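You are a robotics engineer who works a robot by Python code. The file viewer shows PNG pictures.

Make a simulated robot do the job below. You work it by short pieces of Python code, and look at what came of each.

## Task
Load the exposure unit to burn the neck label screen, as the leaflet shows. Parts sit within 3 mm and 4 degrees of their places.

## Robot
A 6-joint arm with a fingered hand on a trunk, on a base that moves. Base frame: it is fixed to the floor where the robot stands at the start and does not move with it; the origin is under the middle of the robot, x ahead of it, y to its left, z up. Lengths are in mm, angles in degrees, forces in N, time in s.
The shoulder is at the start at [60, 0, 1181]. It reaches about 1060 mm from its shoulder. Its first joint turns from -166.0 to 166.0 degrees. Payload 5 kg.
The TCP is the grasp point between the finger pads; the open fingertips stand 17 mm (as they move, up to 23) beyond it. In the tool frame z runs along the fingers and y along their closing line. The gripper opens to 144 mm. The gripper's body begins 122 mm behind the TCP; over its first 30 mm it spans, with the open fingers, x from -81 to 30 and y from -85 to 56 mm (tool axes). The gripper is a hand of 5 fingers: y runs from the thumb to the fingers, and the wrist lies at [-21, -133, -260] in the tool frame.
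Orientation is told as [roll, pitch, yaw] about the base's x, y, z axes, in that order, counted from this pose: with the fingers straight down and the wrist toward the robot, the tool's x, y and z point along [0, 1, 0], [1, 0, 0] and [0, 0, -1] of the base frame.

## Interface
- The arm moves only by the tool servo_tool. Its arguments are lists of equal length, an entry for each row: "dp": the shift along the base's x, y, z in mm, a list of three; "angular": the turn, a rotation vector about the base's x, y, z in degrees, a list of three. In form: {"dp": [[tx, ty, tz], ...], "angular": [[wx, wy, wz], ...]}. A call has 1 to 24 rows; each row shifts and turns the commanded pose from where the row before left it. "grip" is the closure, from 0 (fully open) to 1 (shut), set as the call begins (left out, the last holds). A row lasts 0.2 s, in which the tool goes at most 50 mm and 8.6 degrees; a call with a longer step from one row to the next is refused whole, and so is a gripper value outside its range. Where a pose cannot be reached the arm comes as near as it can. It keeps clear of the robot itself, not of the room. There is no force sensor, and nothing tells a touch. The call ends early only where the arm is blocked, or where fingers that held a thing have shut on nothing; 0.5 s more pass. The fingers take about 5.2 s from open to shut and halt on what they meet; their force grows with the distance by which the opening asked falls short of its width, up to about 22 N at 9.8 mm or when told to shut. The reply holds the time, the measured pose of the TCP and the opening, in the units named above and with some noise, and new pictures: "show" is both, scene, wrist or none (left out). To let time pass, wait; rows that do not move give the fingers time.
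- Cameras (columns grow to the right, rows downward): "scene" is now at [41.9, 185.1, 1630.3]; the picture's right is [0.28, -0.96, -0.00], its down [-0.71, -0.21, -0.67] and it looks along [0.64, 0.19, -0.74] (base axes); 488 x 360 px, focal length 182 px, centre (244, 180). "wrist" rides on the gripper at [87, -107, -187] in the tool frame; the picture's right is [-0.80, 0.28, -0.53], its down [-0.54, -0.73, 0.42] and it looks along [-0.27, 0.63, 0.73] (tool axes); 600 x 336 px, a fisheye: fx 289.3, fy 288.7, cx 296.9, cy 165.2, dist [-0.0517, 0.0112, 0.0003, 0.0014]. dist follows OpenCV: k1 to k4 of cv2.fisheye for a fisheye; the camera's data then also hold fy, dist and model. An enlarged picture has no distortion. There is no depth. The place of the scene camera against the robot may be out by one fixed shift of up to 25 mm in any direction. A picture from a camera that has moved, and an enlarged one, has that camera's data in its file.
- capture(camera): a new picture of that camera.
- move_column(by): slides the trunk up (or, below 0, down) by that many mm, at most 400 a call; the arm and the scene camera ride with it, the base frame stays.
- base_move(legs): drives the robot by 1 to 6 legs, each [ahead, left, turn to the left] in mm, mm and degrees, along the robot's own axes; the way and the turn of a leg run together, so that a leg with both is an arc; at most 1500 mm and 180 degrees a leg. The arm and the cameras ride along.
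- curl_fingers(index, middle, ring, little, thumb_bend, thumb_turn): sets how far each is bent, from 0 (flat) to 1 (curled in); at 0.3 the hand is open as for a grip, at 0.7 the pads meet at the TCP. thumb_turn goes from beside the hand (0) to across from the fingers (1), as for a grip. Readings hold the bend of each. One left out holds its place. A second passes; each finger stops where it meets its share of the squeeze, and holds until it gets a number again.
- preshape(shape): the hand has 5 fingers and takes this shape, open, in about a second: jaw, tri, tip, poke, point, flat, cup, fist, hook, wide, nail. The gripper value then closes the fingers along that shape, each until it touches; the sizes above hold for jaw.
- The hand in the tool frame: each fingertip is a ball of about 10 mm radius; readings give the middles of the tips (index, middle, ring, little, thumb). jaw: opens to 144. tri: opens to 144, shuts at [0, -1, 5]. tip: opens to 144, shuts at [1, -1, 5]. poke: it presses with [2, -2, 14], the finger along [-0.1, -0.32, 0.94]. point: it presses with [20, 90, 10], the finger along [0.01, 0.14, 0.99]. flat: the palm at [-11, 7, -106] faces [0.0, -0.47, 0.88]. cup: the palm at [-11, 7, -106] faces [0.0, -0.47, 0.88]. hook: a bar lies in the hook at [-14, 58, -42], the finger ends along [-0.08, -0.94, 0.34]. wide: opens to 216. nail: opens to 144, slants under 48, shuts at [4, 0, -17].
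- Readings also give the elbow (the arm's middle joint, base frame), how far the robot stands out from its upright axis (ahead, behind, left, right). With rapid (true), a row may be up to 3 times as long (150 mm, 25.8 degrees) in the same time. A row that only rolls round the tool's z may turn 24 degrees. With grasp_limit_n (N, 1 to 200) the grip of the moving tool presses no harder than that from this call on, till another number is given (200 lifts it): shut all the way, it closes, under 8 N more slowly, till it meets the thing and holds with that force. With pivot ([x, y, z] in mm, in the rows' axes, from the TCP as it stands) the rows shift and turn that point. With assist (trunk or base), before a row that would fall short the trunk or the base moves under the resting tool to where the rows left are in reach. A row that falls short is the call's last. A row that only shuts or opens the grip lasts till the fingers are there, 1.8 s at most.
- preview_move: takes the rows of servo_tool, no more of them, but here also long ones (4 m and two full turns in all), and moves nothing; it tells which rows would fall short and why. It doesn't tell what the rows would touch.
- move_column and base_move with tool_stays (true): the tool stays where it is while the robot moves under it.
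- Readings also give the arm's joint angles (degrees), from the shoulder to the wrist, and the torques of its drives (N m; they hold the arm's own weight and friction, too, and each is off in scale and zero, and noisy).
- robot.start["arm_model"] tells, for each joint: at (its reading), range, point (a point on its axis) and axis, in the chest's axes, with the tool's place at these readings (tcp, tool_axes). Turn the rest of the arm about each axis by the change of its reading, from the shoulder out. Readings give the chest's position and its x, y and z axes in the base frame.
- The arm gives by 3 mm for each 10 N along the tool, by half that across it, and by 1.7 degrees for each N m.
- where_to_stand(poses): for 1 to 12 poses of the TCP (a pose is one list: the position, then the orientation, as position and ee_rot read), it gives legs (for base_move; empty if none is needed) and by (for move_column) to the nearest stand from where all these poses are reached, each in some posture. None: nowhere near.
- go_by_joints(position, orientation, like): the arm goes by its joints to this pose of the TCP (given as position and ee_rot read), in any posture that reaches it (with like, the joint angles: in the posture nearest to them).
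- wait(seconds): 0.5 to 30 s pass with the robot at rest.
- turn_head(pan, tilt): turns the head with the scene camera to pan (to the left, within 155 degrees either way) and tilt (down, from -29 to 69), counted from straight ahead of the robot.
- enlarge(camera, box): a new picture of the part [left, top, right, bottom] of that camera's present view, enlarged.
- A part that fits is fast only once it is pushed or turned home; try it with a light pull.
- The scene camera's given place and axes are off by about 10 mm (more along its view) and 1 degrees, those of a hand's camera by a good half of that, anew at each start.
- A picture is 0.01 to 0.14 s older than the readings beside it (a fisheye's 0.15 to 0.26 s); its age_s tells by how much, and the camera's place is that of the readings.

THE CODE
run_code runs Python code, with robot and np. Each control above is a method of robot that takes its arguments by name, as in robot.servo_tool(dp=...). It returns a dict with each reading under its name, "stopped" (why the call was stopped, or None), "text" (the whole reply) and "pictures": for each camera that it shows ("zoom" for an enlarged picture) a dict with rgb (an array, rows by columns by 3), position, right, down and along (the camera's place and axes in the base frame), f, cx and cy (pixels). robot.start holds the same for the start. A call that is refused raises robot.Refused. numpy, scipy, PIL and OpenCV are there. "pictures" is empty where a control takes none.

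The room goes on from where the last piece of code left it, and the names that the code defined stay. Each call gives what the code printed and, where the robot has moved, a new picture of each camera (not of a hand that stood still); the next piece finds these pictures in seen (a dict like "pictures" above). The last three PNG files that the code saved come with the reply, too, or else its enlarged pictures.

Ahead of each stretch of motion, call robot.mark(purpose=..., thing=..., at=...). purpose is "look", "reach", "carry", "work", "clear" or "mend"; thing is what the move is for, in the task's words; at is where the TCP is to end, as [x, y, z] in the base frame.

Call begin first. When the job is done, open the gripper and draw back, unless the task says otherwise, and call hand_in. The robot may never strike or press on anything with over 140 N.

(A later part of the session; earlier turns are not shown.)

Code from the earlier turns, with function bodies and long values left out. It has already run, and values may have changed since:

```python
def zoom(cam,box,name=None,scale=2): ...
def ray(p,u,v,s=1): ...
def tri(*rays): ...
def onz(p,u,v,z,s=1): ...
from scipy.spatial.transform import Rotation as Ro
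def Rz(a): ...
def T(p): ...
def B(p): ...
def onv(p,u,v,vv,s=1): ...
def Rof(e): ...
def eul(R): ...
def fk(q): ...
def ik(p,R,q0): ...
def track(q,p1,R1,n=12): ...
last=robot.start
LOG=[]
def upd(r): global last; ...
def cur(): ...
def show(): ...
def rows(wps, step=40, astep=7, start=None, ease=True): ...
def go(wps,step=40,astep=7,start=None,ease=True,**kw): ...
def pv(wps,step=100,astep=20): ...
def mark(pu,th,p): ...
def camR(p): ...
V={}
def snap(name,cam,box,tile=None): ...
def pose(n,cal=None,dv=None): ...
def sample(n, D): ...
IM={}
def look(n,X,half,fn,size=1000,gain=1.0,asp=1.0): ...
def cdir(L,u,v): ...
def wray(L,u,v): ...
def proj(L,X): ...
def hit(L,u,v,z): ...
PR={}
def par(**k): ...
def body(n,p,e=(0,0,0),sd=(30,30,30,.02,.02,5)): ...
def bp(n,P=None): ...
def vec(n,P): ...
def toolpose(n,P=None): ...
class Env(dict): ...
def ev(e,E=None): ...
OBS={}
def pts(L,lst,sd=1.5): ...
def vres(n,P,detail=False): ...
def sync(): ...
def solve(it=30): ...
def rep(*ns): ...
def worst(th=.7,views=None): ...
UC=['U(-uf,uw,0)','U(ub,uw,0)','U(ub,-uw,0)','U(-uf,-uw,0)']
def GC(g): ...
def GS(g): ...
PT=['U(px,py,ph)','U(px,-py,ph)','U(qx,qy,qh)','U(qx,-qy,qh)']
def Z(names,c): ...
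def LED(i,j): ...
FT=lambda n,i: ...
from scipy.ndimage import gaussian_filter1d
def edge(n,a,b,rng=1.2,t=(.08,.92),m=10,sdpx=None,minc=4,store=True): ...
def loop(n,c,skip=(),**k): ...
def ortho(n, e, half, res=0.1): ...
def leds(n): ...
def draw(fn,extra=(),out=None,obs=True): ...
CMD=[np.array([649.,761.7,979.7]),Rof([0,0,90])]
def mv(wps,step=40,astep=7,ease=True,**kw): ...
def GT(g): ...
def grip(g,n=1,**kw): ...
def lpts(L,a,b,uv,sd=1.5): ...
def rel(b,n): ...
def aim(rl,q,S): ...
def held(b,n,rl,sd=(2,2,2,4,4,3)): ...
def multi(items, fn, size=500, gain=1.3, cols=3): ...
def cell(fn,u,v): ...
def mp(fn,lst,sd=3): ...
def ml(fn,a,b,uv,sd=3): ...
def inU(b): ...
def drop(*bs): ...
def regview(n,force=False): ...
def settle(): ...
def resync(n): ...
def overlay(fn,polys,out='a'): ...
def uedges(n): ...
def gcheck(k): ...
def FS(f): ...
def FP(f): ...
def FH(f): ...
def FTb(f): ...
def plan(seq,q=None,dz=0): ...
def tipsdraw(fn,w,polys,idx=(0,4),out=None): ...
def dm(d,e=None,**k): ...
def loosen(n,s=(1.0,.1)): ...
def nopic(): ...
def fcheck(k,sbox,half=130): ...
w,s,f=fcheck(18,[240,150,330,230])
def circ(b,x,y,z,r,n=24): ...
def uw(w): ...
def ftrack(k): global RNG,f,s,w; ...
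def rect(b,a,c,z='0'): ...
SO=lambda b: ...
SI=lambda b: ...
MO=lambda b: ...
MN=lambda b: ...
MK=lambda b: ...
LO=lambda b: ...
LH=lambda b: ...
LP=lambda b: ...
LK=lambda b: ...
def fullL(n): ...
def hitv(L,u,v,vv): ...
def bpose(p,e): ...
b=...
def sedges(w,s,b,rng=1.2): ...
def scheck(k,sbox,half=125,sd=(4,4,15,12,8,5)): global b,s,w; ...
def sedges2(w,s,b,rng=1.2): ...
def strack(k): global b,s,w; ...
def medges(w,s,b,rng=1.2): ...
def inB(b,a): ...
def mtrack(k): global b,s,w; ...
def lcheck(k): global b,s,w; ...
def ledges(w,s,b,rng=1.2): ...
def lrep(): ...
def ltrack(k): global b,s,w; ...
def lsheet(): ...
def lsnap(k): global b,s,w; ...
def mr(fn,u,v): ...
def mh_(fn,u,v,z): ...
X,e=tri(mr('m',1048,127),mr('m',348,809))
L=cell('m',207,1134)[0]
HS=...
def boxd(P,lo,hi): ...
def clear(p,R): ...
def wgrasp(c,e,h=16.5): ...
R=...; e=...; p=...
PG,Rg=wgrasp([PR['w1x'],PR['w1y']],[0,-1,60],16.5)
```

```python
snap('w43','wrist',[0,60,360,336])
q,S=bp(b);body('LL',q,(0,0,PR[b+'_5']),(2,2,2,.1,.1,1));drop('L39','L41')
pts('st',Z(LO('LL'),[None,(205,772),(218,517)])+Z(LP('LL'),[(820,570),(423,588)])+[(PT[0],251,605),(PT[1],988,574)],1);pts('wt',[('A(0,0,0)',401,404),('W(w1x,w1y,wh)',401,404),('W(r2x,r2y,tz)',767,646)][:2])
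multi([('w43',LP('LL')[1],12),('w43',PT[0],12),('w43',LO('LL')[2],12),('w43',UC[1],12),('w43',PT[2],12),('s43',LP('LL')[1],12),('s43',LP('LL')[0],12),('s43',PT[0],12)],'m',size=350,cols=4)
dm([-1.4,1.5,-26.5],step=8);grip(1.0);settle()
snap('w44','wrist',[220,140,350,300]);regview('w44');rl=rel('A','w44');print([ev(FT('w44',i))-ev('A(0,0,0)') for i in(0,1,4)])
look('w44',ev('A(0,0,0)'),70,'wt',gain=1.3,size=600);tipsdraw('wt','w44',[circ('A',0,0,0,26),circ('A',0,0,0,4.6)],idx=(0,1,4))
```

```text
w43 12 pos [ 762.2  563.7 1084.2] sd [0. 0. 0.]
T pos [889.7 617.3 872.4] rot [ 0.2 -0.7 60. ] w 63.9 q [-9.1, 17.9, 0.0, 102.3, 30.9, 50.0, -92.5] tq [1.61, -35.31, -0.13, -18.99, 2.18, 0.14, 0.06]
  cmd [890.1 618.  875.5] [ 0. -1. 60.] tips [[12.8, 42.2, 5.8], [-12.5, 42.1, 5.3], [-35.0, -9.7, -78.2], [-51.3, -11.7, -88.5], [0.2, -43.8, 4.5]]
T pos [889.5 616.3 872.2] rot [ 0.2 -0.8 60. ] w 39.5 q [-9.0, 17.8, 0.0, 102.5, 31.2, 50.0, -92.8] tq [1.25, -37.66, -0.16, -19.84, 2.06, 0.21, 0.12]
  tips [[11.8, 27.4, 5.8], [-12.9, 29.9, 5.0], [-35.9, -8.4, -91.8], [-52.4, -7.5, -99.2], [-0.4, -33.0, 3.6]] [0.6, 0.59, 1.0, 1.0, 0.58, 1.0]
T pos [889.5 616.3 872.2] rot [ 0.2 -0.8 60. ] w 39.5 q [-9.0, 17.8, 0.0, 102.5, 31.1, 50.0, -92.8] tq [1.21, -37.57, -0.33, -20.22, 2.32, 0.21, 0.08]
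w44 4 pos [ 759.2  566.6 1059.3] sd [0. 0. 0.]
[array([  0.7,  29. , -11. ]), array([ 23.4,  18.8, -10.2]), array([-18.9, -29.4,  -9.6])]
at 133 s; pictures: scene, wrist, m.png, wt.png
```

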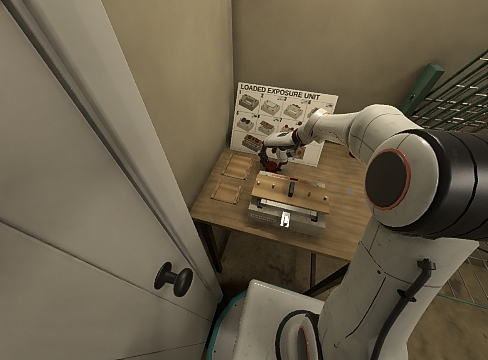

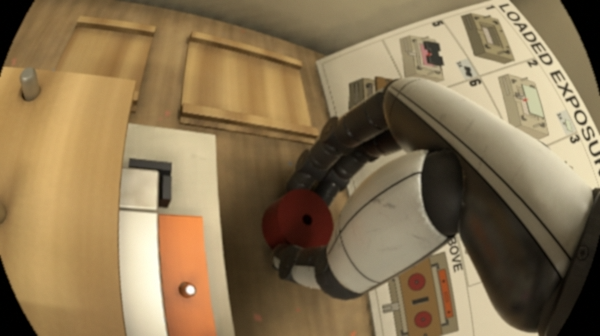

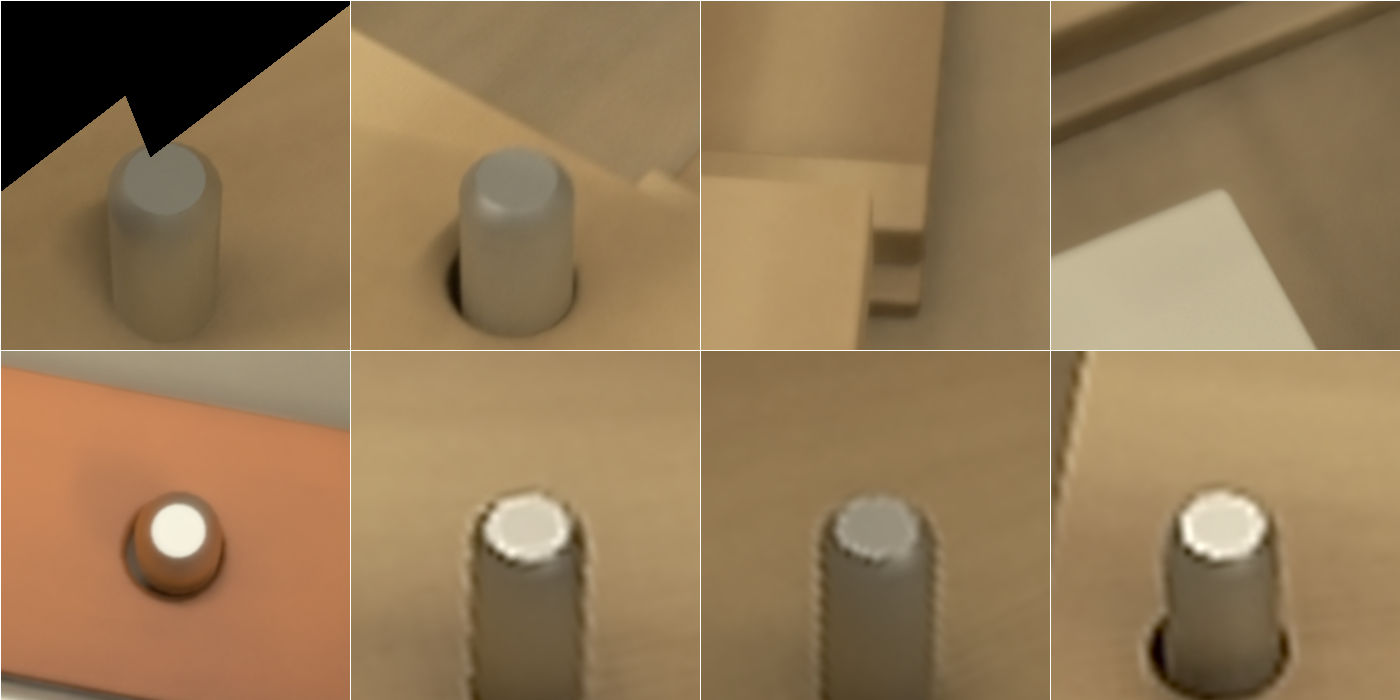

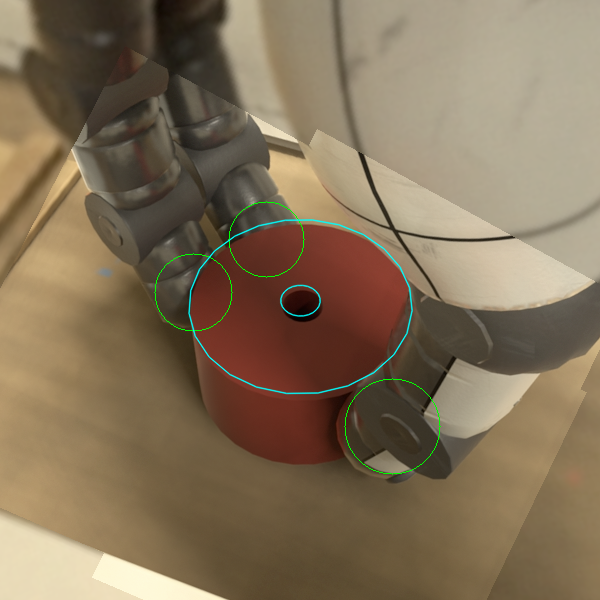

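```python
mp('m',[(LP('LL')[1],165,180),(PT[0],517,177),(LO('LL')[2],872,183),(UC[1],1225,187),(PT[2],179,530),(LP('LL')[1],527,526),(LP('LL')[0],877,526),(PT[0],1223,525)],2)
solve(10);o=LO('LL')
print(edge('s43',o[1],o[2],rng=.7),edge('s43','LL(-la,lb,-lt)','LL(la,lb,-lt)',rng=.7),edge('s43',UC[3],UC[0],t=(.6,.98)),edge('s43',UC[0],UC[3],t=(.6,.98)),edge('w43',UC[1],UC[2],t=(.02,.4)),edge('w43',UC[1],UC[0],t=(.02,.25)))
solve(8);worst(.4,views=['w43','s43']);print(inU('LL'),[ev(e) for e in LP('LL')])
p,R=aim(rl,ev('LL(lp,0,lph+28+9)'),Rz(-5));print(p,eul(R));resync('w44');mark('carry','weight',p-[0,0,27])
mv([(CMD[0]+[0,0,20],None),([885,615,975],None),([850,608,1022],None),([p[0]+25,p[1]+4,1028],R),([p[0],p[1],1018],R),(p,R)],step=22);settle()
def acheck(k,half=110):
    global w,s,b
    w,s,b=f'w{k}',f's{k}',f'A{k}'
    snap(w,'wrist',[90,80,380,336]);snap(s,'scene',[235,145,345,245]);regview(s);held(b,w,rl,(3,3,3,6,6,.05));loosen(w)
    look(w,ev(b+'(-15,0,-25)'),half,'wt',gain=1.3);look(s,ev(b+'(0,0,-25)'),half-20,'st',gain=1.3)
acheck(45)
```

```text
cost 683.8 n 3871 7
10 10 10 10 10 10
cost 687.1 n 3931 7
w43 []
s43 []
(array([-0.4,  0.3, 33.9]), array([-0. , -0. , 90.2])) [array([707.3, 466.6, 972.2]), array([705.9, 586.7, 972.2])]
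[ 703.1  586.3 1003.7] [ 0.1 -0.7 55. ]
T pos [ 704.4  585.7 1005.5] rot [ 0.  -0.8 55.4] w 39.2 q [-9.9, -20.2, 0.0, 124.3, 17.0, 61.1, -76.8] tq [0.41, -17.21, -0.13, -23.25, 2.74, -0.61, 0.16]
  cmd [ 703.1  586.3 1003.7] [ 0.1 -0.7 55. ] tips [[11.8, 27.4, 5.8], [-12.9, 29.9, 5.0], [-36.0, -5.6, -93.2], [-53.1, -7.3, -100.0], [-0.4, -33.0, 3.6]]
T pos [ 704.2  585.6 1005.9] rot [ 0.  -0.8 55.4] w 39.2 q [-9.9, -20.2, 0.0, 124.3, 16.9, 61.2, -76.8] tq [1.02, -17.42, -0.16, -23.12, 2.73, -0.75, 0.08]
w45 9 pos [ 570.8  545.6 1191.7] sd [0. 0. 0.]
s45 4 pos [ 307.7  590.  1429.9] sd [0. 0. 0.]
at 137 s; pictures: scene, wrist, wt.png, st.png
```

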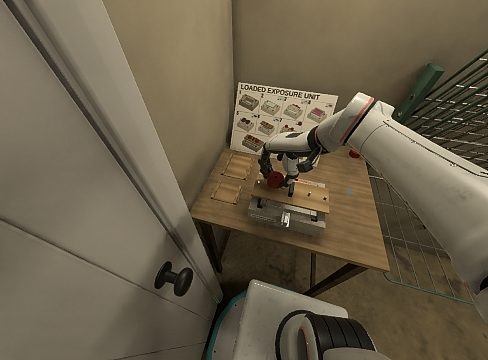

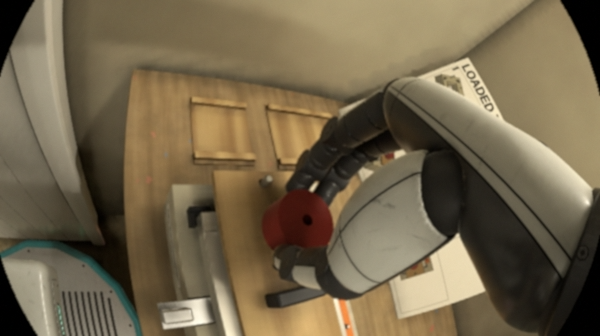

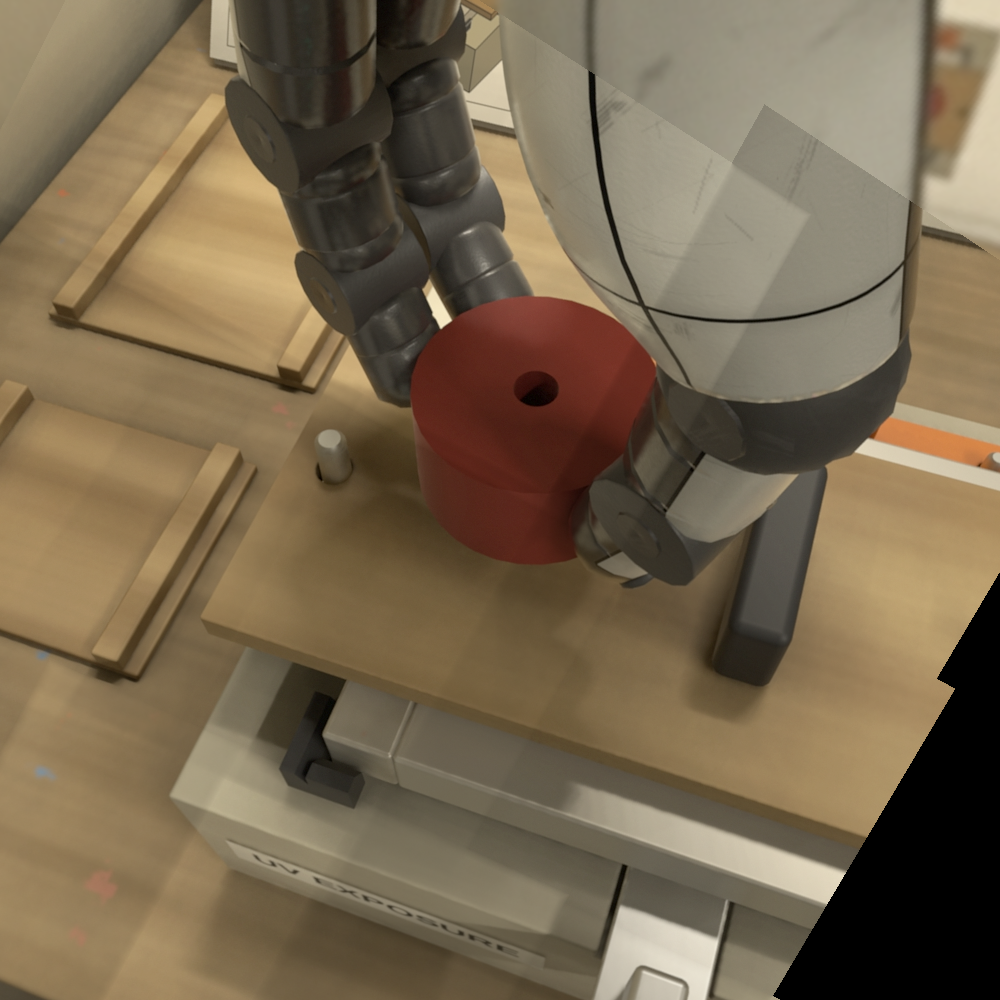

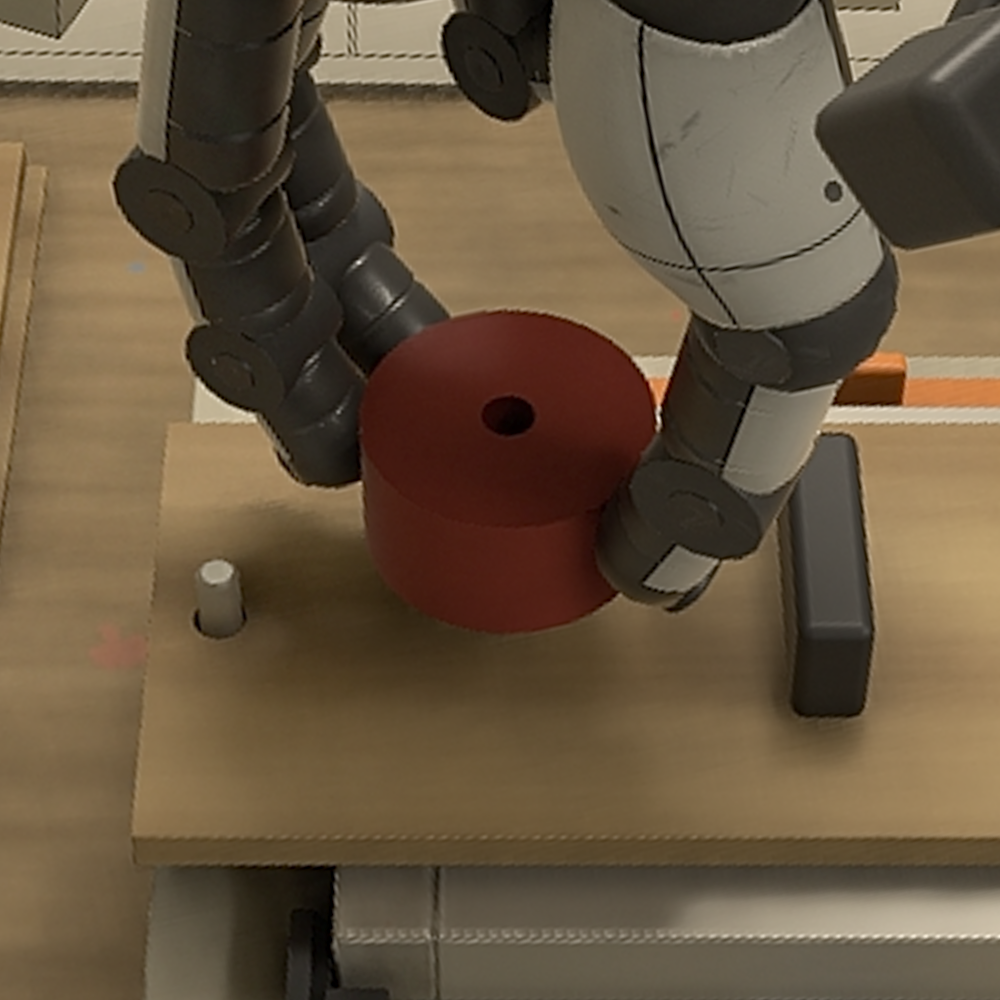

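```python
def rim(n,b,rng=1.5):
    o,R=pose(n);q,S=bp(b);v=S.T@(o-q);az=np.arctan2(v[1],v[0]);cnt=0;px=1/1090 if V[n]['cam']=='scene' else 1/1500
    for k in list(OBS.get(n,{})):
        if not isinstance(k,str) and k[0].startswith(b+'('): del OBS[n][k]
    segs=[]
    for z,a0 in (('0',az+np.pi),('-wt',az)):
        for a in a0+np.radians(np.arange(-75,76,10)):
            c,s_=np.cos(a),np.sin(a);segs.append([f'{b}(wr*{c:.5f}+{-t*s_:.4f},wr*{s_:.5f}+{t*c:.4f},{z})' for t in(-1.5,1.5)])
    da=np.arccos(26/np.hypot(v[0],v[1]))
    for a in(az+da,az-da):
        for z in(4,11,18): segs.append([f'{b}(wr*{np.cos(a):.5f},wr*{np.sin(a):.5f},{-t})' for t in(z,z+6)])
    cen=(ev(b+'(0,0,-14)')-o)@R
    for a,c in segs:
        A=(ev(a)-o)@R;Bb=(ev(c)-o)@R;nn=np.cross(A,Bb);nn/=np.linalg.norm(nn);nn*=-np.sign(nn@cen)
        X=A+(Bb-A)*np.linspace(0,1,14)[:,None];D=np.linalg.norm(X,axis=1);X/=D[:,None]
        k=int(rng/D.mean()/(px/4))+10;offs=np.arange(-k,k+1)*px/4
        im=sample(n,X[:,None,:]+offs[None,:,None]*nn).mean(0);red=(im[:,0]-im[:,1])/(im[:,0]+im[:,1]+8)
        if red[:4].mean()<.33 or red[-4:].mean()>.22: continue
        i0,i1=im[:4].mean(0),im[-4:].mean(0);t=(im-i0)@(i1-i0)/((i1-i0)@(i1-i0));g=gaussian_filter1d(t,2.5,order=1);j=g.argmax()
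        if j<5 or j>2*k-5 or g[j]<.04: continue
        y0,y1,y2=g[j-1:j+2];d=X.mean(0)+nn*(j-k+.5*(y0-y2)/(y0-2*y1+y2))*px/4
        OBS.setdefault(n,{})[(a,c)]=('e',(d/np.linalg.norm(d))[None],px*.6);cnt+=1
    return cnt
def lidw(w,rng=1.): return edge(w,UC[0],UC[3],t=(.02,.4),rng=rng),edge(w,UC[0],UC[1],t=(.02,.2),rng=rng),edge(w,LO('LL')[1],LO('LL')[2],t=(.03,.5),rng=rng),edge(w,LO('LL')[1],LO('LL')[0],t=(.03,.55),rng=min(rng,.8)),edge(w,LO('LL')[2],LO('LL')[3],t=(.53,.63),rng=rng)
pts('wt',[(b+'(0,0,0)',536,388.5),(PT[0],330,438),(LO('LL')[1],201,617),(UC[0],169,796),('W(b1x,b1y,tz)',43,773,2),('W(r1x,r1y,tz)',101,884,3)],1);pts('st',[(b+'(0,0,0)',508.5,415),(PT[0],216,572)],1.3)
solve(8);print(rim('w43','A'),rim('w30','A'),rim('s23','A'),rim('s43','A'),rim('s1','A'),rim(w,b),rim(s,b),lidw(w));solve(10);worst(.5,views=[w,s]);rep('wr','wt','A',b)
def arep(i): print('offset',ev(b+'(0,0,-wt)')-ev(LP('LL')[i]),'tilt',bp(b)[1][:2,2]*57.3,'in hand',rel(b,w)[0],'before',rl[0])
arep(1);nopic()
```

```text
cost 691.1 n 3955 8
31 33 30 30 38 25 33 (10, 10, 10, 10, 7)
cost 828.7 n 4222 8
w45 []
s45 [(('A45(wr*-0.34448+1.4082,wr*0.93879+0.5167,-wt)', 'A45(wr*-0.34448+-1.4082,wr*0.93879+-0.5167,-wt)'), -0.6), (('A45(wr*-0.15438,wr*0.98801,-11)', 'A45(wr*-0.15438,wr*0.98801,-17)'), 0.6)]
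wr=25.9±0.1 wt=28.0±0.1 
A [891.67, 617.75, 878.53, -0.0, 0.0, -0.0] sd [0.44, 0.32, 0.51, 0.02, 0.02, 0.02] 
A45 [705.04, 584.81, 1010.87, 0.53, 0.03, -4.7] sd [0.41, 0.31, 0.54, 0.42, 0.37, 0.05] 
offset [-0.9 -1.6 10.6] tilt [-0.  -0.5] in hand [-1.9 -0.3 -5.2] before [-2.   2.1 -5.5]
at 137 s; pictures: n.png
```

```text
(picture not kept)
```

```python
def atrack(k,i,lw=None):
    global w,s,b
    old=b;w,s,b=f'w{k}',f's{k}',f'A{k}'
    snap(w,'wrist',[90,80,380,336]);snap(s,'scene',[235,145,345,245]);regview(s);held(b,w,rl,(1.5,1.5,1.5,2,2,.05));loosen(w)
    for rng in(2.5,1.5): c=(rim(w,b,rng),rim(s,b,rng),(lw or lidw)(w,rng-.5));solve(8)
    print(c);arep(i)
    multi([(w,b+'(-8,0,-25)',65),(s,b+'(0,0,-25)',65)],'m',size=600,cols=2);overlay('m',[circ(b,0,0,0,25.9),circ(b,0,0,0,4.6),circ(b,0,0,-28,25.9),circ('U','px','py','ph',2.8),circ('U','px','-py','ph',2.8),LO('LL')],'m')
rl=rel(b,w);dm([0.9,1.6,-9],step=3);settle();atrack(46,1)
```

```text
T pos [705.5 589.4 994.6] rot [ 0.  -0.7 55.2] w 39.2 q [-10.3, -19.6, 0.0, 125.1, 17.9, 59.6, -76.9] tq [-0.12, -17.02, -0.13, -23.06, 2.71, -0.92, 0.13]
  cmd [704.  587.9 994.7] [ 0.1 -0.7 55. ] tips [[11.8, 27.4, 5.8], [-12.9, 29.9, 5.0], [-36.0, -5.6, -93.2], [-53.1, -7.3, -100.0], [-0.4, -33.0, 3.6]]
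T pos [706.  589.5 998.1] rot [ 0.1 -0.8 55.3] w 39.2 q [-10.4, -19.5, 0.0, 125.0, 17.8, 59.5, -76.8] tq [1.01, -17.94, -0.24, -22.67, 2.78, -0.82, 0.11]
w46 9 pos [ 570.3  548.8 1183.2] sd [0. 0. 0.]
s46 4 pos [ 307.7  590.  1429.9] sd [0. 0. 0.]
cost 863.3 n 4319 8
cost 847.8 n 4323 8
(24, 32, (10, 10, 7, 10, 8))
offset [0.9 1.3 1.6] tilt [-0.2 -0.3] in hand [-1.9 -0.3 -5.1] before [-1.9 -0.3 -5.2]
at 139 s; pictures: scene, wrist, m.png
```

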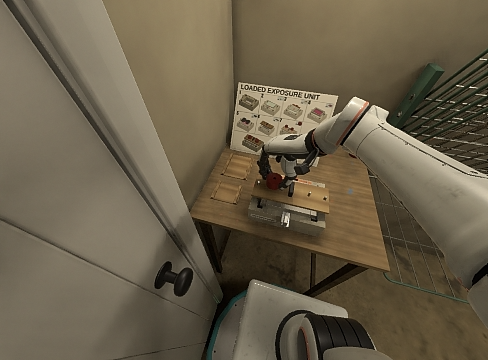

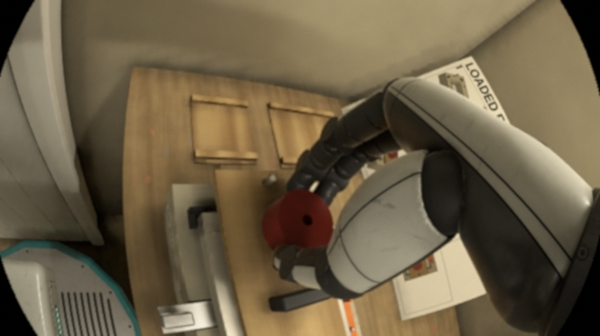

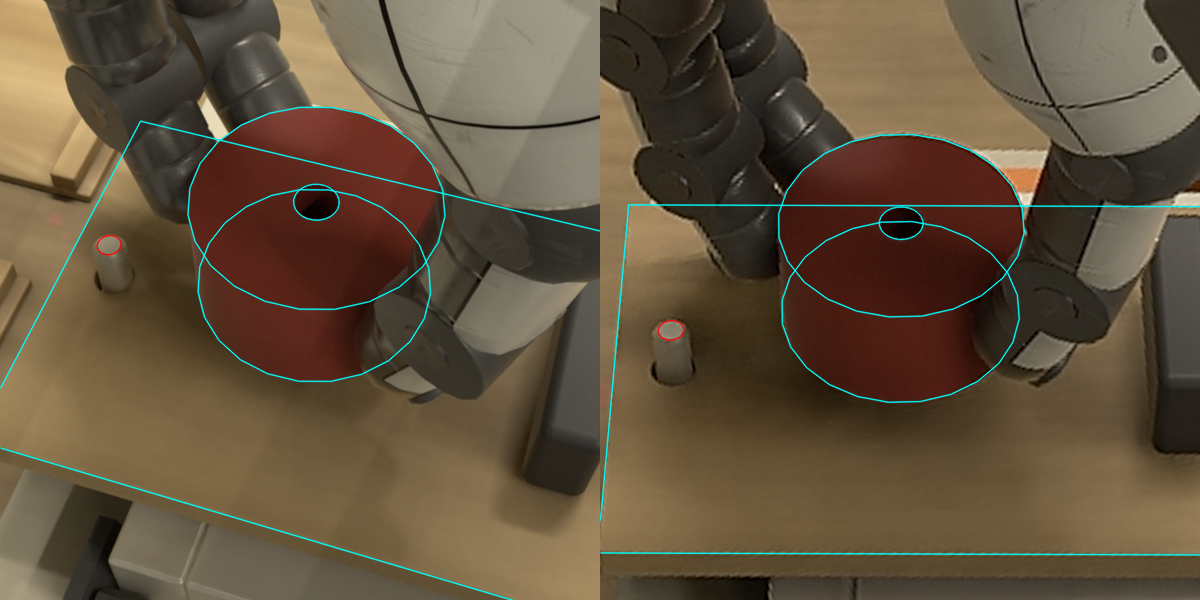

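```python
rl=rel(b,w);mv([(CMD[0]+[-.6,-.9,-.5],None),(CMD[0]+[-.6,-.9,-7],None)],step=1.8);settle();drop('A45');atrack(47,1)
```

```text
T pos [704.3 588.7 988.2] rot [ 0.1 -0.8 55.3] w 39.2 q [-10.3, -19.4, 0.0, 126.0, 18.7, 58.5, -77.4] tq [1.66, -18.45, -0.09, -22.26, 2.63, -0.6, 0.09]
  cmd [703.4 587.  987.7] [ 0.1 -0.7 55. ] tips [[11.8, 27.4, 5.8], [-12.9, 29.9, 5.0], [-36.0, -5.6, -93.2], [-53.1, -7.3, -100.0], [-0.4, -33.0, 3.6]]
T pos [704.  588.3 988.4] rot [ 0.1 -0.8 55.3] w 39.2 q [-10.2, -19.4, 0.0, 126.1, 18.7, 58.5, -77.5] tq [0.71, -17.71, 0.16, -23.02, 2.67, -0.76, 0.13]
w47 9 pos [ 570.3  548.3 1176. ] sd [0. 0. 0.]
s47 4 pos [ 307.7  590.  1429.9] sd [0. 0. 0.]
cost 854.3 n 4358 7
cost 838.4 n 4362 5
(24, 33, (10, 10, 9, 10, 7))
offset [ 0.1  0.2 -6.1] tilt [-0.3 -0.1] in hand [-1.8 -0.3 -5.2] before [-1.9 -0.3 -5.1]
at 141 s; pictures: scene, wrist, m.png
```

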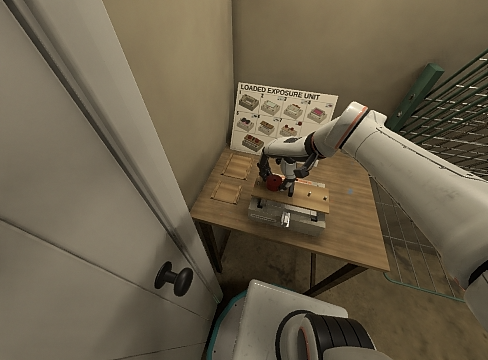

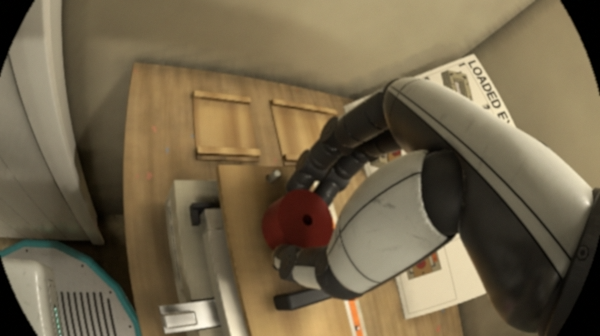

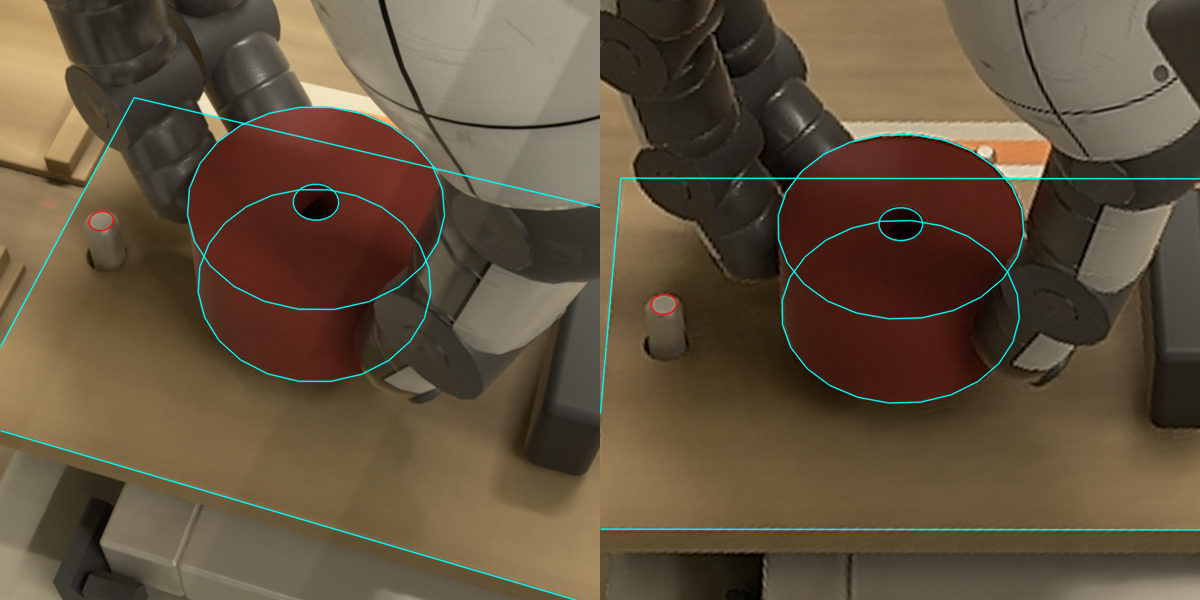

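```python
rl=rel(b,w);dm([0,0,-12.5],step=3.5);settle();drop('A46');atrack(48,1)
PG,Rg=wgrasp([1114,238.6],[-31,-2,53],17.8);print(PG);resync(w)
WP=[(CMD[0]+[0,0,45],None),([760,530,1045],[-5,-1,55]),([960,350,1010],[-28,-2,53]),(PG+[-35,18,65],Rg),(PG+[-5,2,36],Rg)]
def pathclear(WP,start):
    dp,an=rows(WP,10,3,start=start);p,R=start;m={}
    for a,c in zip(dp,an):
        p=p+T(a);R=Ro.from_rotvec(np.radians(T(c))).as_matrix()@R
        for k,v in clear(p,R).items(): m[k]=min(m.get(k,999),v)
    return m
print(pathclear(WP,tuple(CMD)),clear(PG,Rg),clear(PG+[0,0,35],Rg));plan([('',a,CMD[1] if c is None else c) for a,c in WP]);pv(WP+[(PG,Rg)])
```

```text
T pos [704.7 587.  977.4] rot [ 0.1 -0.8 55.3] w 39.1 q [-10.1, -18.9, 0.0, 127.3, 20.2, 56.9, -78.5] tq [1.32, -18.37, -0.19, -22.35, 2.55, -0.62, 0.1]
  cmd [703.4 587.  975.2] [ 0.1 -0.7 55. ] tips [[11.8, 27.4, 5.8], [-12.9, 29.9, 5.0], [-36.0, -5.6, -93.2], [-53.1, -7.3, -100.0], [-0.4, -33.0, 3.6]]
T pos [704.7 586.9 977.4] rot [ 0.1 -0.8 55.3] w 39.1 q [-10.1, -18.9, 0.0, 127.3, 20.2, 56.9, -78.5] tq [1.13, -18.05, -0.33, -22.18, 2.56, -0.7, 0.08]
w48 9 pos [ 570.8  546.5 1162.3] sd [0. 0. 0.]
s48 4 pos [ 307.7  590.  1429.9] sd [0. 0. 0.]
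cost 972.0 n 4395 7
cost 842.4 n 4401 6
(22, 29, (10, 10, 7, 10, 7))
offset [  0.7  -0.4 -17.7] tilt [-0.5 -0.4] in hand [-1.8 -0.4 -5.2] before [-1.8 -0.3 -5.2]
[1111.1  239.1  872.5]
{'wall': 18, 'post': 26, 'shelf': 12, 'table': 38, 'unit': 44, 'leaf': 26} {'wall': 13, 'post': 23, 'shelf': 16, 'table': 2, 'unit': 158, 'leaf': 79} {'wall': 13, 'post': 23, 'shelf': 9, 'table': 37, 'unit': 172, 'leaf': 79}
 [-10.  -20.5   0.  122.2  15.1  63.5 -75.7] 0.0 minJ6 57.0 wrist [ 645.2  460.7 1280.7] elbow [ 241.9  389.3 1326. ] cam [ 571.1  546.9 1208.4]
 [ -1.8 -15.8   0.  115.2  14.4  66.5 -85. ] 0.0 minJ6 64.0 wrist [ 679.7  415.8 1303.6] elbow [ 268.8  402.6 1331.9] cam [ 612.2  499.  1222.1]
 [  13.1    5.5    0.   101.7   29.4   45.6 -111.6] 0.0 minJ6 46.0 wrist [ 791.7  296.4 1244.9] elbow [ 398.8  387.9 1329.3] cam [ 761.2  360.4 1130.6]
 [  18.8   28.6    0.    81.8   36.3   44.8 -123.6] 0.0 minJ6 44.0 wrist [ 897.6  210.5 1166.7] elbow [ 520.6  338.8 1272.8] cam [ 872.5  271.5 1049.3]
 [  19.3   35.6    0.    75.    36.8   45.  -124.5] 0.0 minJ6 45.0 wrist [ 927.5  194.3 1137.7] elbow [ 552.1  325.8 1245.8] cam [ 902.5  255.5 1020.3]
every row is in reach
fingertips at the last pose, as now bent (base frame): [[1141.0, -173.0, 862.0], [1153.0, -191.0, 875.0], [1103.0, -184.0, 970.0], [1107.0, -195.0, 984.0], [1093.0, -213.0, 867.0]]
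at 143 s; pictures: scene, wrist, m.png
```

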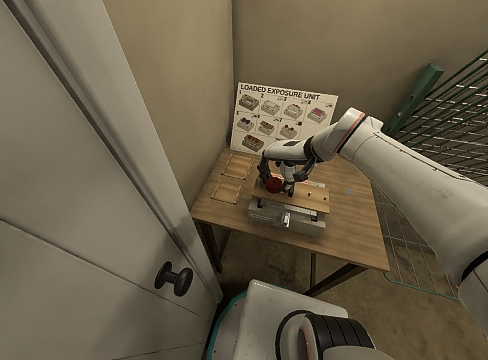

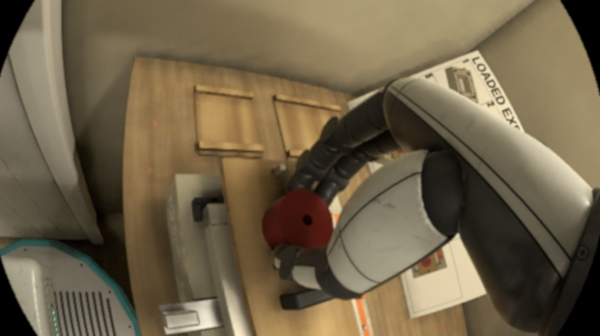

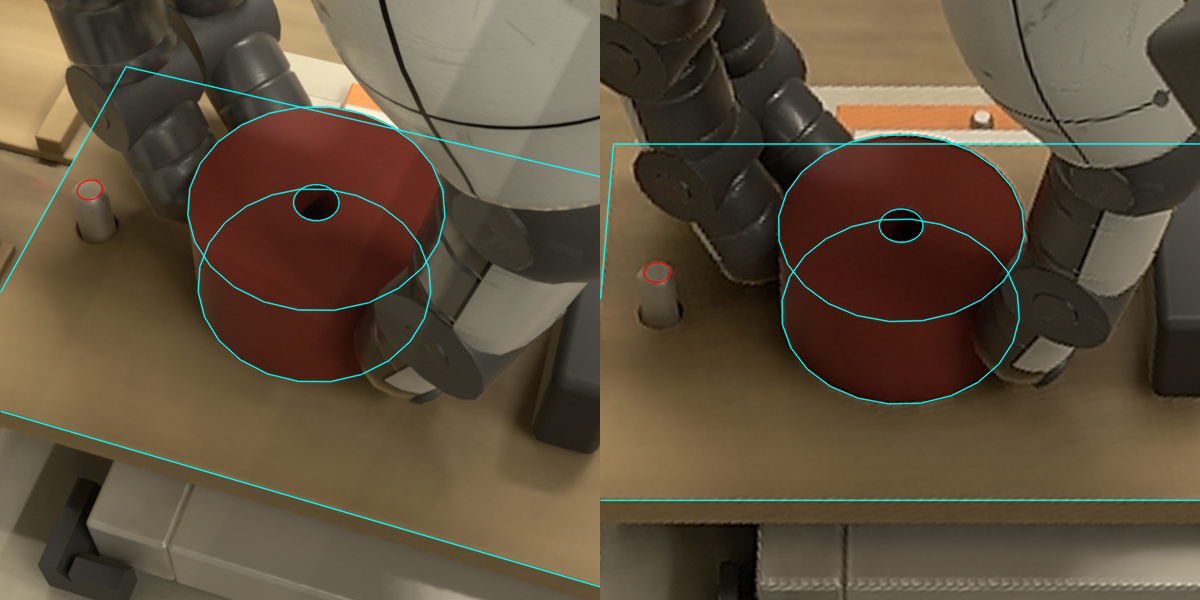

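```python
mark('clear','weight',CMD[0]+[0,0,45]);grip(0.62);settle()
mv(WP[:1],step=20)
mark('reach','weight',PG);mv(WP[1:4],step=34,grip=0.56);settle();print(last['stands out'])
for r in LOG:
    if r['stands out'][3]>325:
        pp=fk(r['joint angles'])[2];print(r['stands out'][3],pp[5],r['stands out'][3]+pp[5][1],r['joint angles'])
body('A2',[1114,238.6,878],(0,0,0),(3,3,1.5,.02,.02,.02))
snap('w49','wrist',[160,80,400,336]);snap('s49','scene',[300,60,460,220]);regview('w49');regview('s49');loosen('w49')
look('w49',[1114,238,890],110,'wt',gain=1.4,size=800);look('s49',[1000,210,1030],260,'st',gain=1.4)
for fn in('wt','st'): tipsdraw(fn,'w49',[circ('A2',0,0,0,26),circ('A2',0,0,0,4.6)],idx=(0,1,4))
```

```text
T pos [704.7 586.9 977.6] rot [ 0.1 -0.8 55.3] w 54.5 q [-10.1, -18.9, 0.0, 127.3, 20.1, 56.9, -78.4] tq [0.92, -16.22, 0.28, -19.87, 2.26, -0.66, 0.05]
  tips [[12.5, 37.2, 6.2], [-12.6, 36.5, 5.3], [-36.0, -8.7, -83.0], [-52.1, -10.8, -90.6], [-0.9, -38.9, 3.6]] [0.54, 0.55, 0.97, 0.98, 0.55, 1.0]
T pos [704.7 586.9 977.5] rot [ 0.1 -0.8 55.3] w 54.5 q [-10.1, -18.9, 0.0, 127.3, 20.1, 56.9, -78.4] tq [1.02, -16.18, -0.21, -20.48, 2.17, -0.67, 0.03]
T pos [ 706.4  587.6 1021.8] rot [-0.1 -0.8 54.7] w 54.5 q [-10.3, -20.4, 0.0, 122.2, 15.0, 63.0, -74.9] tq [0.98, -14.56, -0.1, -20.71, 2.29, -0.69, 0.02]
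  cmd [ 705.1  587.5 1022.4] [ 0.1 -0.8 55.3] tips [[12.5, 37.2, 6.2], [-12.6, 36.5, 5.3], [-35.4, -9.7, -78.5], [-52.3, -10.8, -87.7], [-0.9, -38.9, 3.6]]
T pos [1074.7  258.   936.4] rot [-30.9  -2.1  52.6] w 61.4 q [18.5, 28.1, 0.0, 82.6, 36.8, 44.0, -123.2] tq [0.77, -43.33, -0.49, -20.95, 2.21, -0.38, 0.13]
  cmd [1076.1  257.1  937.5] [-31.  -2.  53.] tips [[12.0, 41.4, 5.9], [-12.1, 41.6, 6.3], [-35.4, -9.7, -78.5], [-52.3, -10.8, -87.7], [-0.6, -43.0, 4.0]]
T pos [1074.8  258.   936. ] rot [-30.9  -2.1  52.6] w 61.4 q [18.5, 28.1, 0.0, 82.6, 36.8, 44.1, -123.2] tq [0.71, -43.17, -0.34, -20.81, 2.27, -0.44, 0.08]
[867.0, 319.0, 319.0, 319.0]
387.0 [ 453.6 -318.8  176.6] 68.19282061426003 [39.0, 14.4, 0.0, 103.4, -7.9, 105.8, -166.7]
387.0 [ 453.6 -318.8  176.6] 68.19282061426003 [39.0, 14.4, 0.0, 103.4, -7.9, 105.8, -166.7]
406.0 [ 451.2 -337.8  143.5] 68.23231492551974 [40.8, 18.1, 0.0, 103.4, -5.3, 105.2, -169.2]
407.0 [ 451.  -337.6  142.9] 69.43900686910717 [40.8, 18.1, 0.0, 103.5, -5.3, 105.2, -169.4]
407.0 [ 451.6 -338.1  178.5] 68.90252798158326 [40.8, 15.9, 0.0, 101.1, -8.1, 110.6, -169.8]
407.0 [ 452.  -338.5  178.3] 68.52686936109137 [40.8, 16.0, 0.0, 101.0, -8.1, 110.7, -169.8]
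w49 9 pos [ 870.4  274.4 1047.5] sd [0. 0. 0.]
s49 9 pos [ 309.2  588.9 1430.1] sd [0. 0. 0.]
at 151 s; pictures: scene, wrist, wt.png, st.png
```

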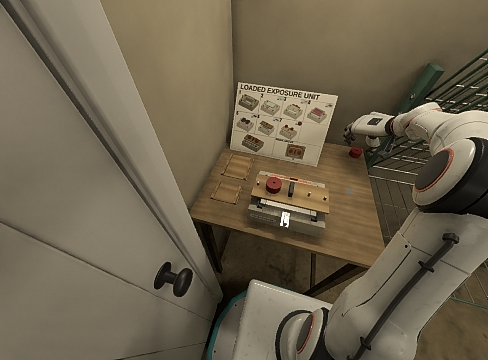

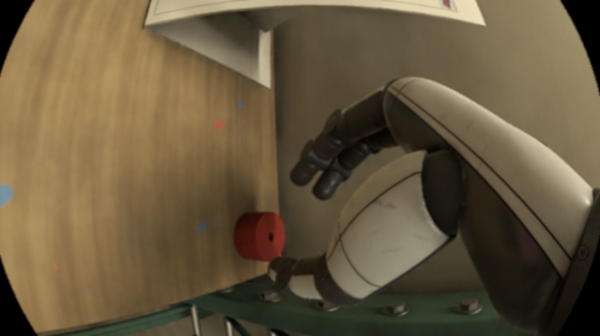

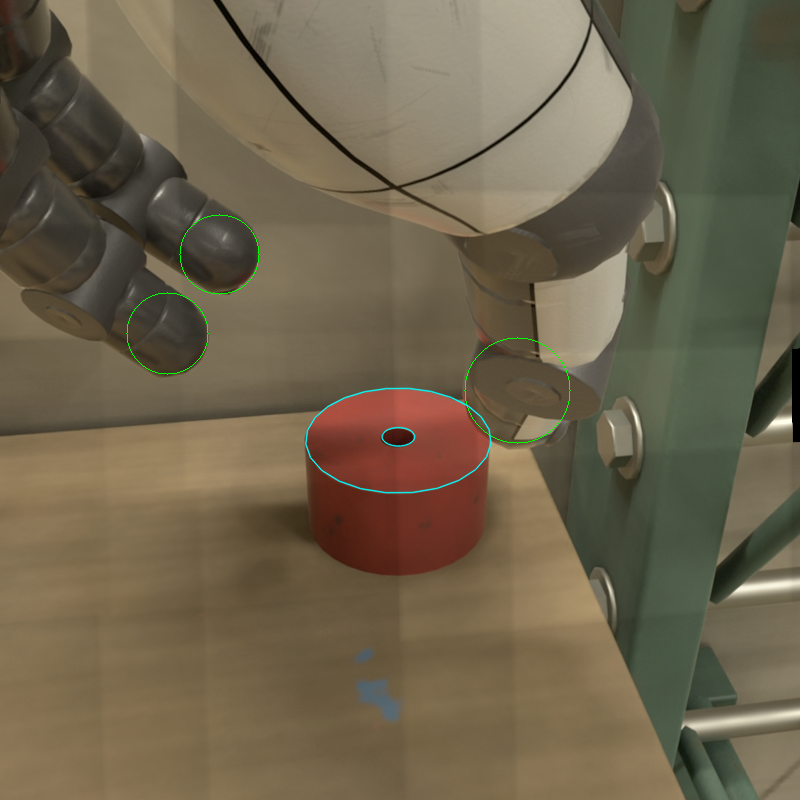

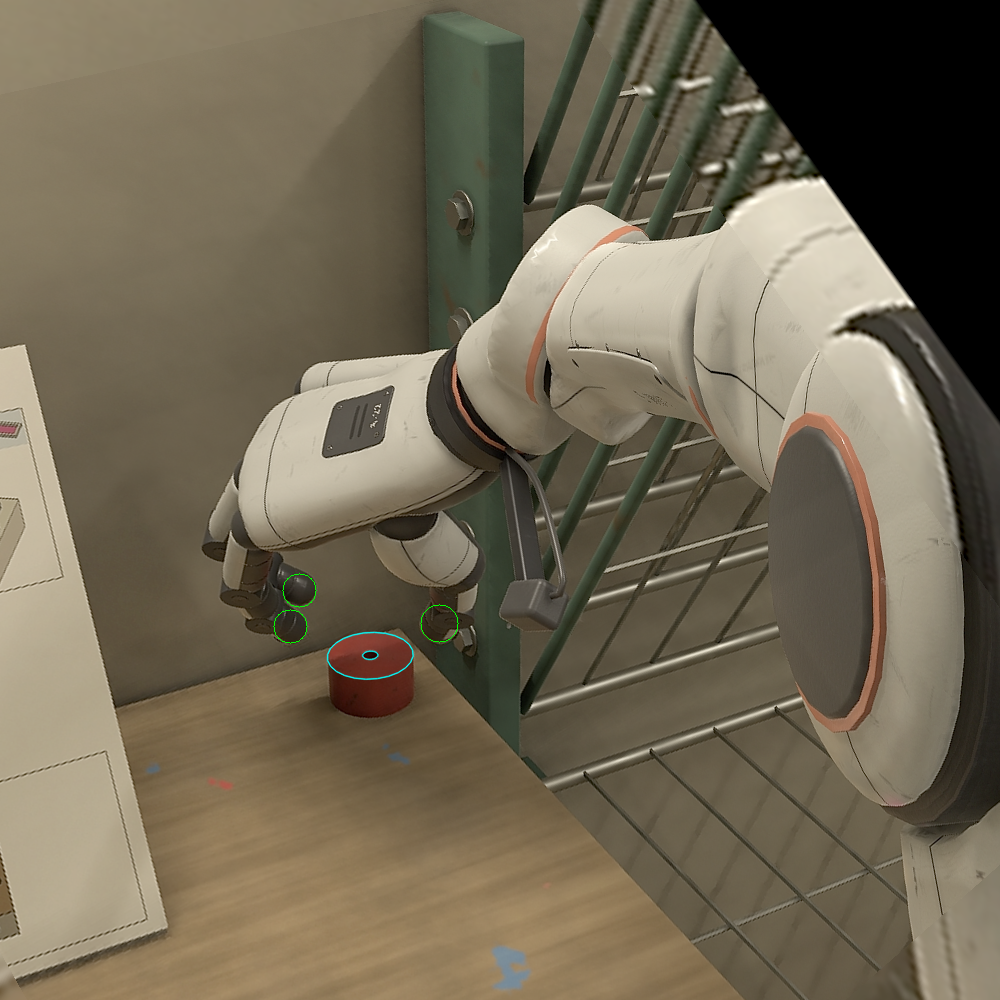

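```python
print(rim('w49','A2'),rim('s49','A2'),rim('w28','A2'),rim('s28','A2'));solve(8);rep('A2','dw49')
PG,Rg=wgrasp(bp('A2')[0],[-32,-1.5,55],17.4);print(PG,clear(PG,Rg),clear(PG+[-2,1,30],Rg));resync('w49');mark('reach','weight',PG)
mv([(PG+[-4,2,34],Rg),(PG+[-1,0,20],Rg)],step=12);settle();print(last['stands out'])
snap('w50','wrist',[220,120,360,320]);regview('w50');loosen('w50');print(rim('w50','A2',3));solve(8)
print([ev(FT('w50',i))-ev('A2(0,0,0)') for i in(0,1,4)],toolpose('w50')[0]-PG)
look('w50',[1114,238,880],70,'wt',gain=1.4,size=600);tipsdraw('wt','w50',[circ('A2',0,0,0,26),circ('A2',0,0,0,4.6)],idx=(0,1,4))
```

```text
31 36 37 37
cost 902.2 n 4542 6

A2 [1113.5, 238.68, 878.4, -0.0, -0.0, 0.0] sd [0.71, 0.55, 0.54, 0.02, 0.02, 0.02] 
dw49 [0.37, -0.59, 0.15, -0.05, 0.03, 0.09] sd [0.6, 0.61, 0.57, 0.09, 0.09, 0.09] 
[1110.6  239.1  872.1] {'wall': 15, 'post': 22, 'shelf': 16, 'table': 1, 'unit': 160, 'leaf': 78} {'wall': 17, 'post': 24, 'shelf': 10, 'table': 31, 'unit': 170, 'leaf': 77}
T pos [1111.9  238.7  891. ] rot [-31.9  -1.5  55.4] w 61.4 q [19.5, 37.5, 0.0, 74.2, 38.6, 45.5, -129.3] tq [0.85, -48.53, -0.28, -20.41, 2.49, -0.35, 0.13]
  cmd [1109.6  239.1  892.1] [-32.   -1.5  55. ] tips [[12.0, 41.4, 5.9], [-12.1, 41.6, 6.3], [-35.4, -9.7, -78.5], [-52.3, -10.8, -87.7], [-0.6, -43.0, 4.0]]
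T pos [1111.8  238.8  891.3] rot [-32.1  -1.6  55.4] w 61.4 q [19.5, 37.5, 0.0, 74.3, 38.7, 45.4, -129.3] tq [0.93, -48.86, 0.23, -20.37, 2.3, -0.29, 0.21]
[902.0, 319.0, 319.0, 319.0]
w50 6 pos [ 906.5  247.  1003.4] sd [0. 0. 0.]
34
cost 910.0 n 4576 8
[array([15.9, 37.9,  3.9]), array([32.8, 26. , 16.3]), array([-24.3, -37.2,   9.8])] [ 0.9 -0.7 20.4]
at 154 s; pictures: scene, wrist, wt.png
```

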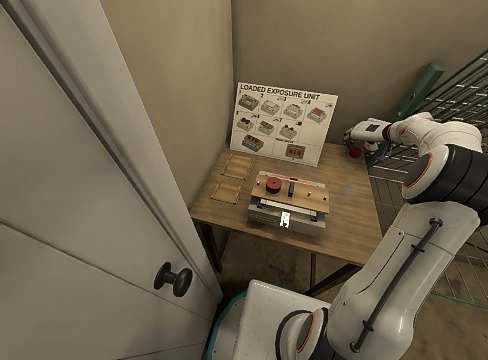

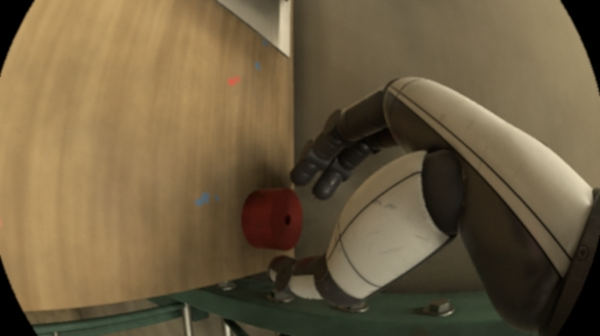

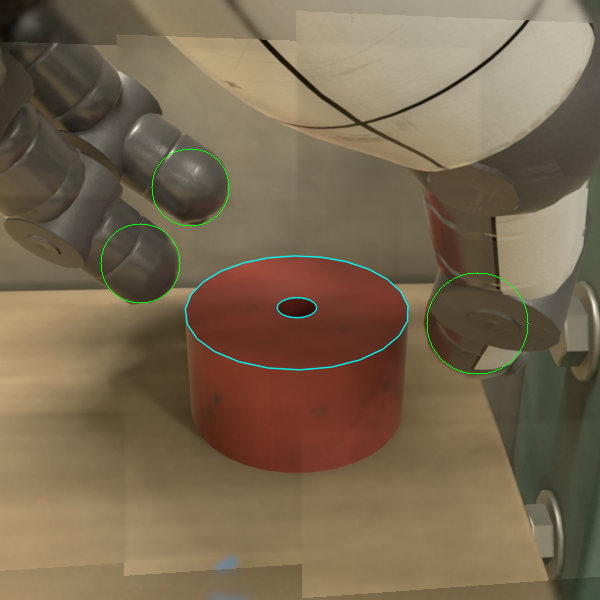

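```python
dm([-0.8,0.7,-20.6],step=7);grip(1.0);settle()
snap('w51','wrist',[220,120,360,320]);regview('w51');rl=rel('A2','w51')
print([ev(FT('w51',i))-ev('A2(0,0,0)') for i in(0,1,4)])
look('w51',[1114,238,870],60,'wt',gain=1.4,size=600);tipsdraw('wt','w51',[circ('A2',0,0,0,26),circ('A2',0,0,0,4.6)],idx=(0,1,4))
HG=HS.copy();HG[[0,1,3,4,5,6],1]-=4;HG[[2,15],1]+=4
hl=bp('LL')[0]
for yw in(55,40,25,10,0):
    p,R=aim(rl,ev('LL(-lp,0,28)'),Rz(yw-55));P=p+HG[:,:3]@R.T;r=HG[:,3]
    print(yw,'handle',(boxd(P,hl+[-25,-6,0],hl+[25,6,26])-r).min().round(),'post',(boxd(P,[703,410,900],[711,418,967])-r).min().round(),'w1',(boxd(P,[680,560,900],[732,613,982])-r).min().round(),'lid',(boxd(P,hl+[-50,-125,-8],hl+[50,125,0])-r).min().round());plan([('  ',p,R)])
```

```text
T pos [1110.8  238.6  872.8] rot [-32.   -1.7  55.5] w 63.1 q [19.6, 38.3, 0.0, 75.9, 41.7, 43.8, -132.0] tq [1.32, -46.41, -0.19, -19.71, 2.04, -0.08, 0.18]
  cmd [1108.8  239.8  871.5] [-32.   -1.5  55. ] tips [[12.2, 41.3, 4.9], [-12.1, 41.6, 6.3], [-35.4, -9.7, -78.5], [-52.3, -10.8, -87.7], [-0.6, -43.0, 4.0]]
T pos [1110.   238.1  873.3] rot [-31.9  -1.8  55.4] w 44.2 q [19.6, 38.4, 0.0, 75.7, 41.8, 43.9, -132.0] tq [1.36, -45.37, -0.1, -18.18, 1.49, -0.31, 0.19]
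  tips [[12.4, 31.7, 6.1], [-12.2, 34.1, 4.9], [-34.7, -10.2, -85.9], [-50.5, -10.7, -96.0], [-0.7, -30.2, 4.0]] [0.57, 0.57, 0.99, 1.0, 0.59, 1.0]
T pos [1110.   238.1  873.3] rot [-31.9  -1.8  55.4] w 44.0 q [19.6, 38.4, 0.0, 75.7, 41.7, 43.9, -132.0] tq [1.34, -45.42, -0.11, -18.17, 1.61, -0.29, 0.09]
w51 6 pos [904.5 245.8 983.2] sd [0. 0. 0.]
[array([  8.7,  29.5, -15.6]), array([26.5, 19.6, -1.5]), array([-18.4, -27.3,  -8.8])]
55 handle -9.0 post 13.0 w1 20.0 lid 3.0
   [ -3.6 -42.2   0.  146.7  16.7  35.6 -88. ] 0.0 minJ6 33.0 wrist [ 525.5  416.9 1204.9] elbow [ 119.2  391.3 1269. ] cam [ 498.4  473.3 1086.5]
40 handle -6.0 post 23.0 w1 23.0 lid 3.0
   [-17.7 -41.6   0.  146.3 -27.4  32.9 -28.3] 0.0 minJ6 20.0 wrist [ 519.4  465.7 1204.9] elbow [ 132.   342.  1271.5] cam [ 507.2  527.1 1086.5]
25 handle 7.0 post 34.0 w1 33.0 lid 3.0
   [-29.  -36.    0.  143.4 -58.   47.    8.5] 0.0 minJ6 14.0 wrist [ 526.2  514.3 1204.9] elbow [ 173.4  319.1 1290.1] cam [ 529.7  576.8 1086.5]
10 handle 21.0 post 43.0 w1 49.0 lid 3.0
   [-35.5 -27.9   0.  138.4 -70.4  63.3  24.8] 0.0 minJ6 11.0 wrist [ 545.3  559.6 1204.8] elbow [ 221.2  328.6 1312. ] cam [ 564.3  619.  1086.5]
0 handle 30.0 post 40.0 w1 61.0 lid 3.0
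   [-37.5 -22.    0.  134.2 -74.2  73.2  31. ] 0.0 minJ6 11.0 wrist [ 564.3  586.3 1204.8] elbow [ 251.3  345.9 1323.6] cam [ 593.   641.5 1086.5]
at 158 s; pictures: scene, wrist, wt.png
```

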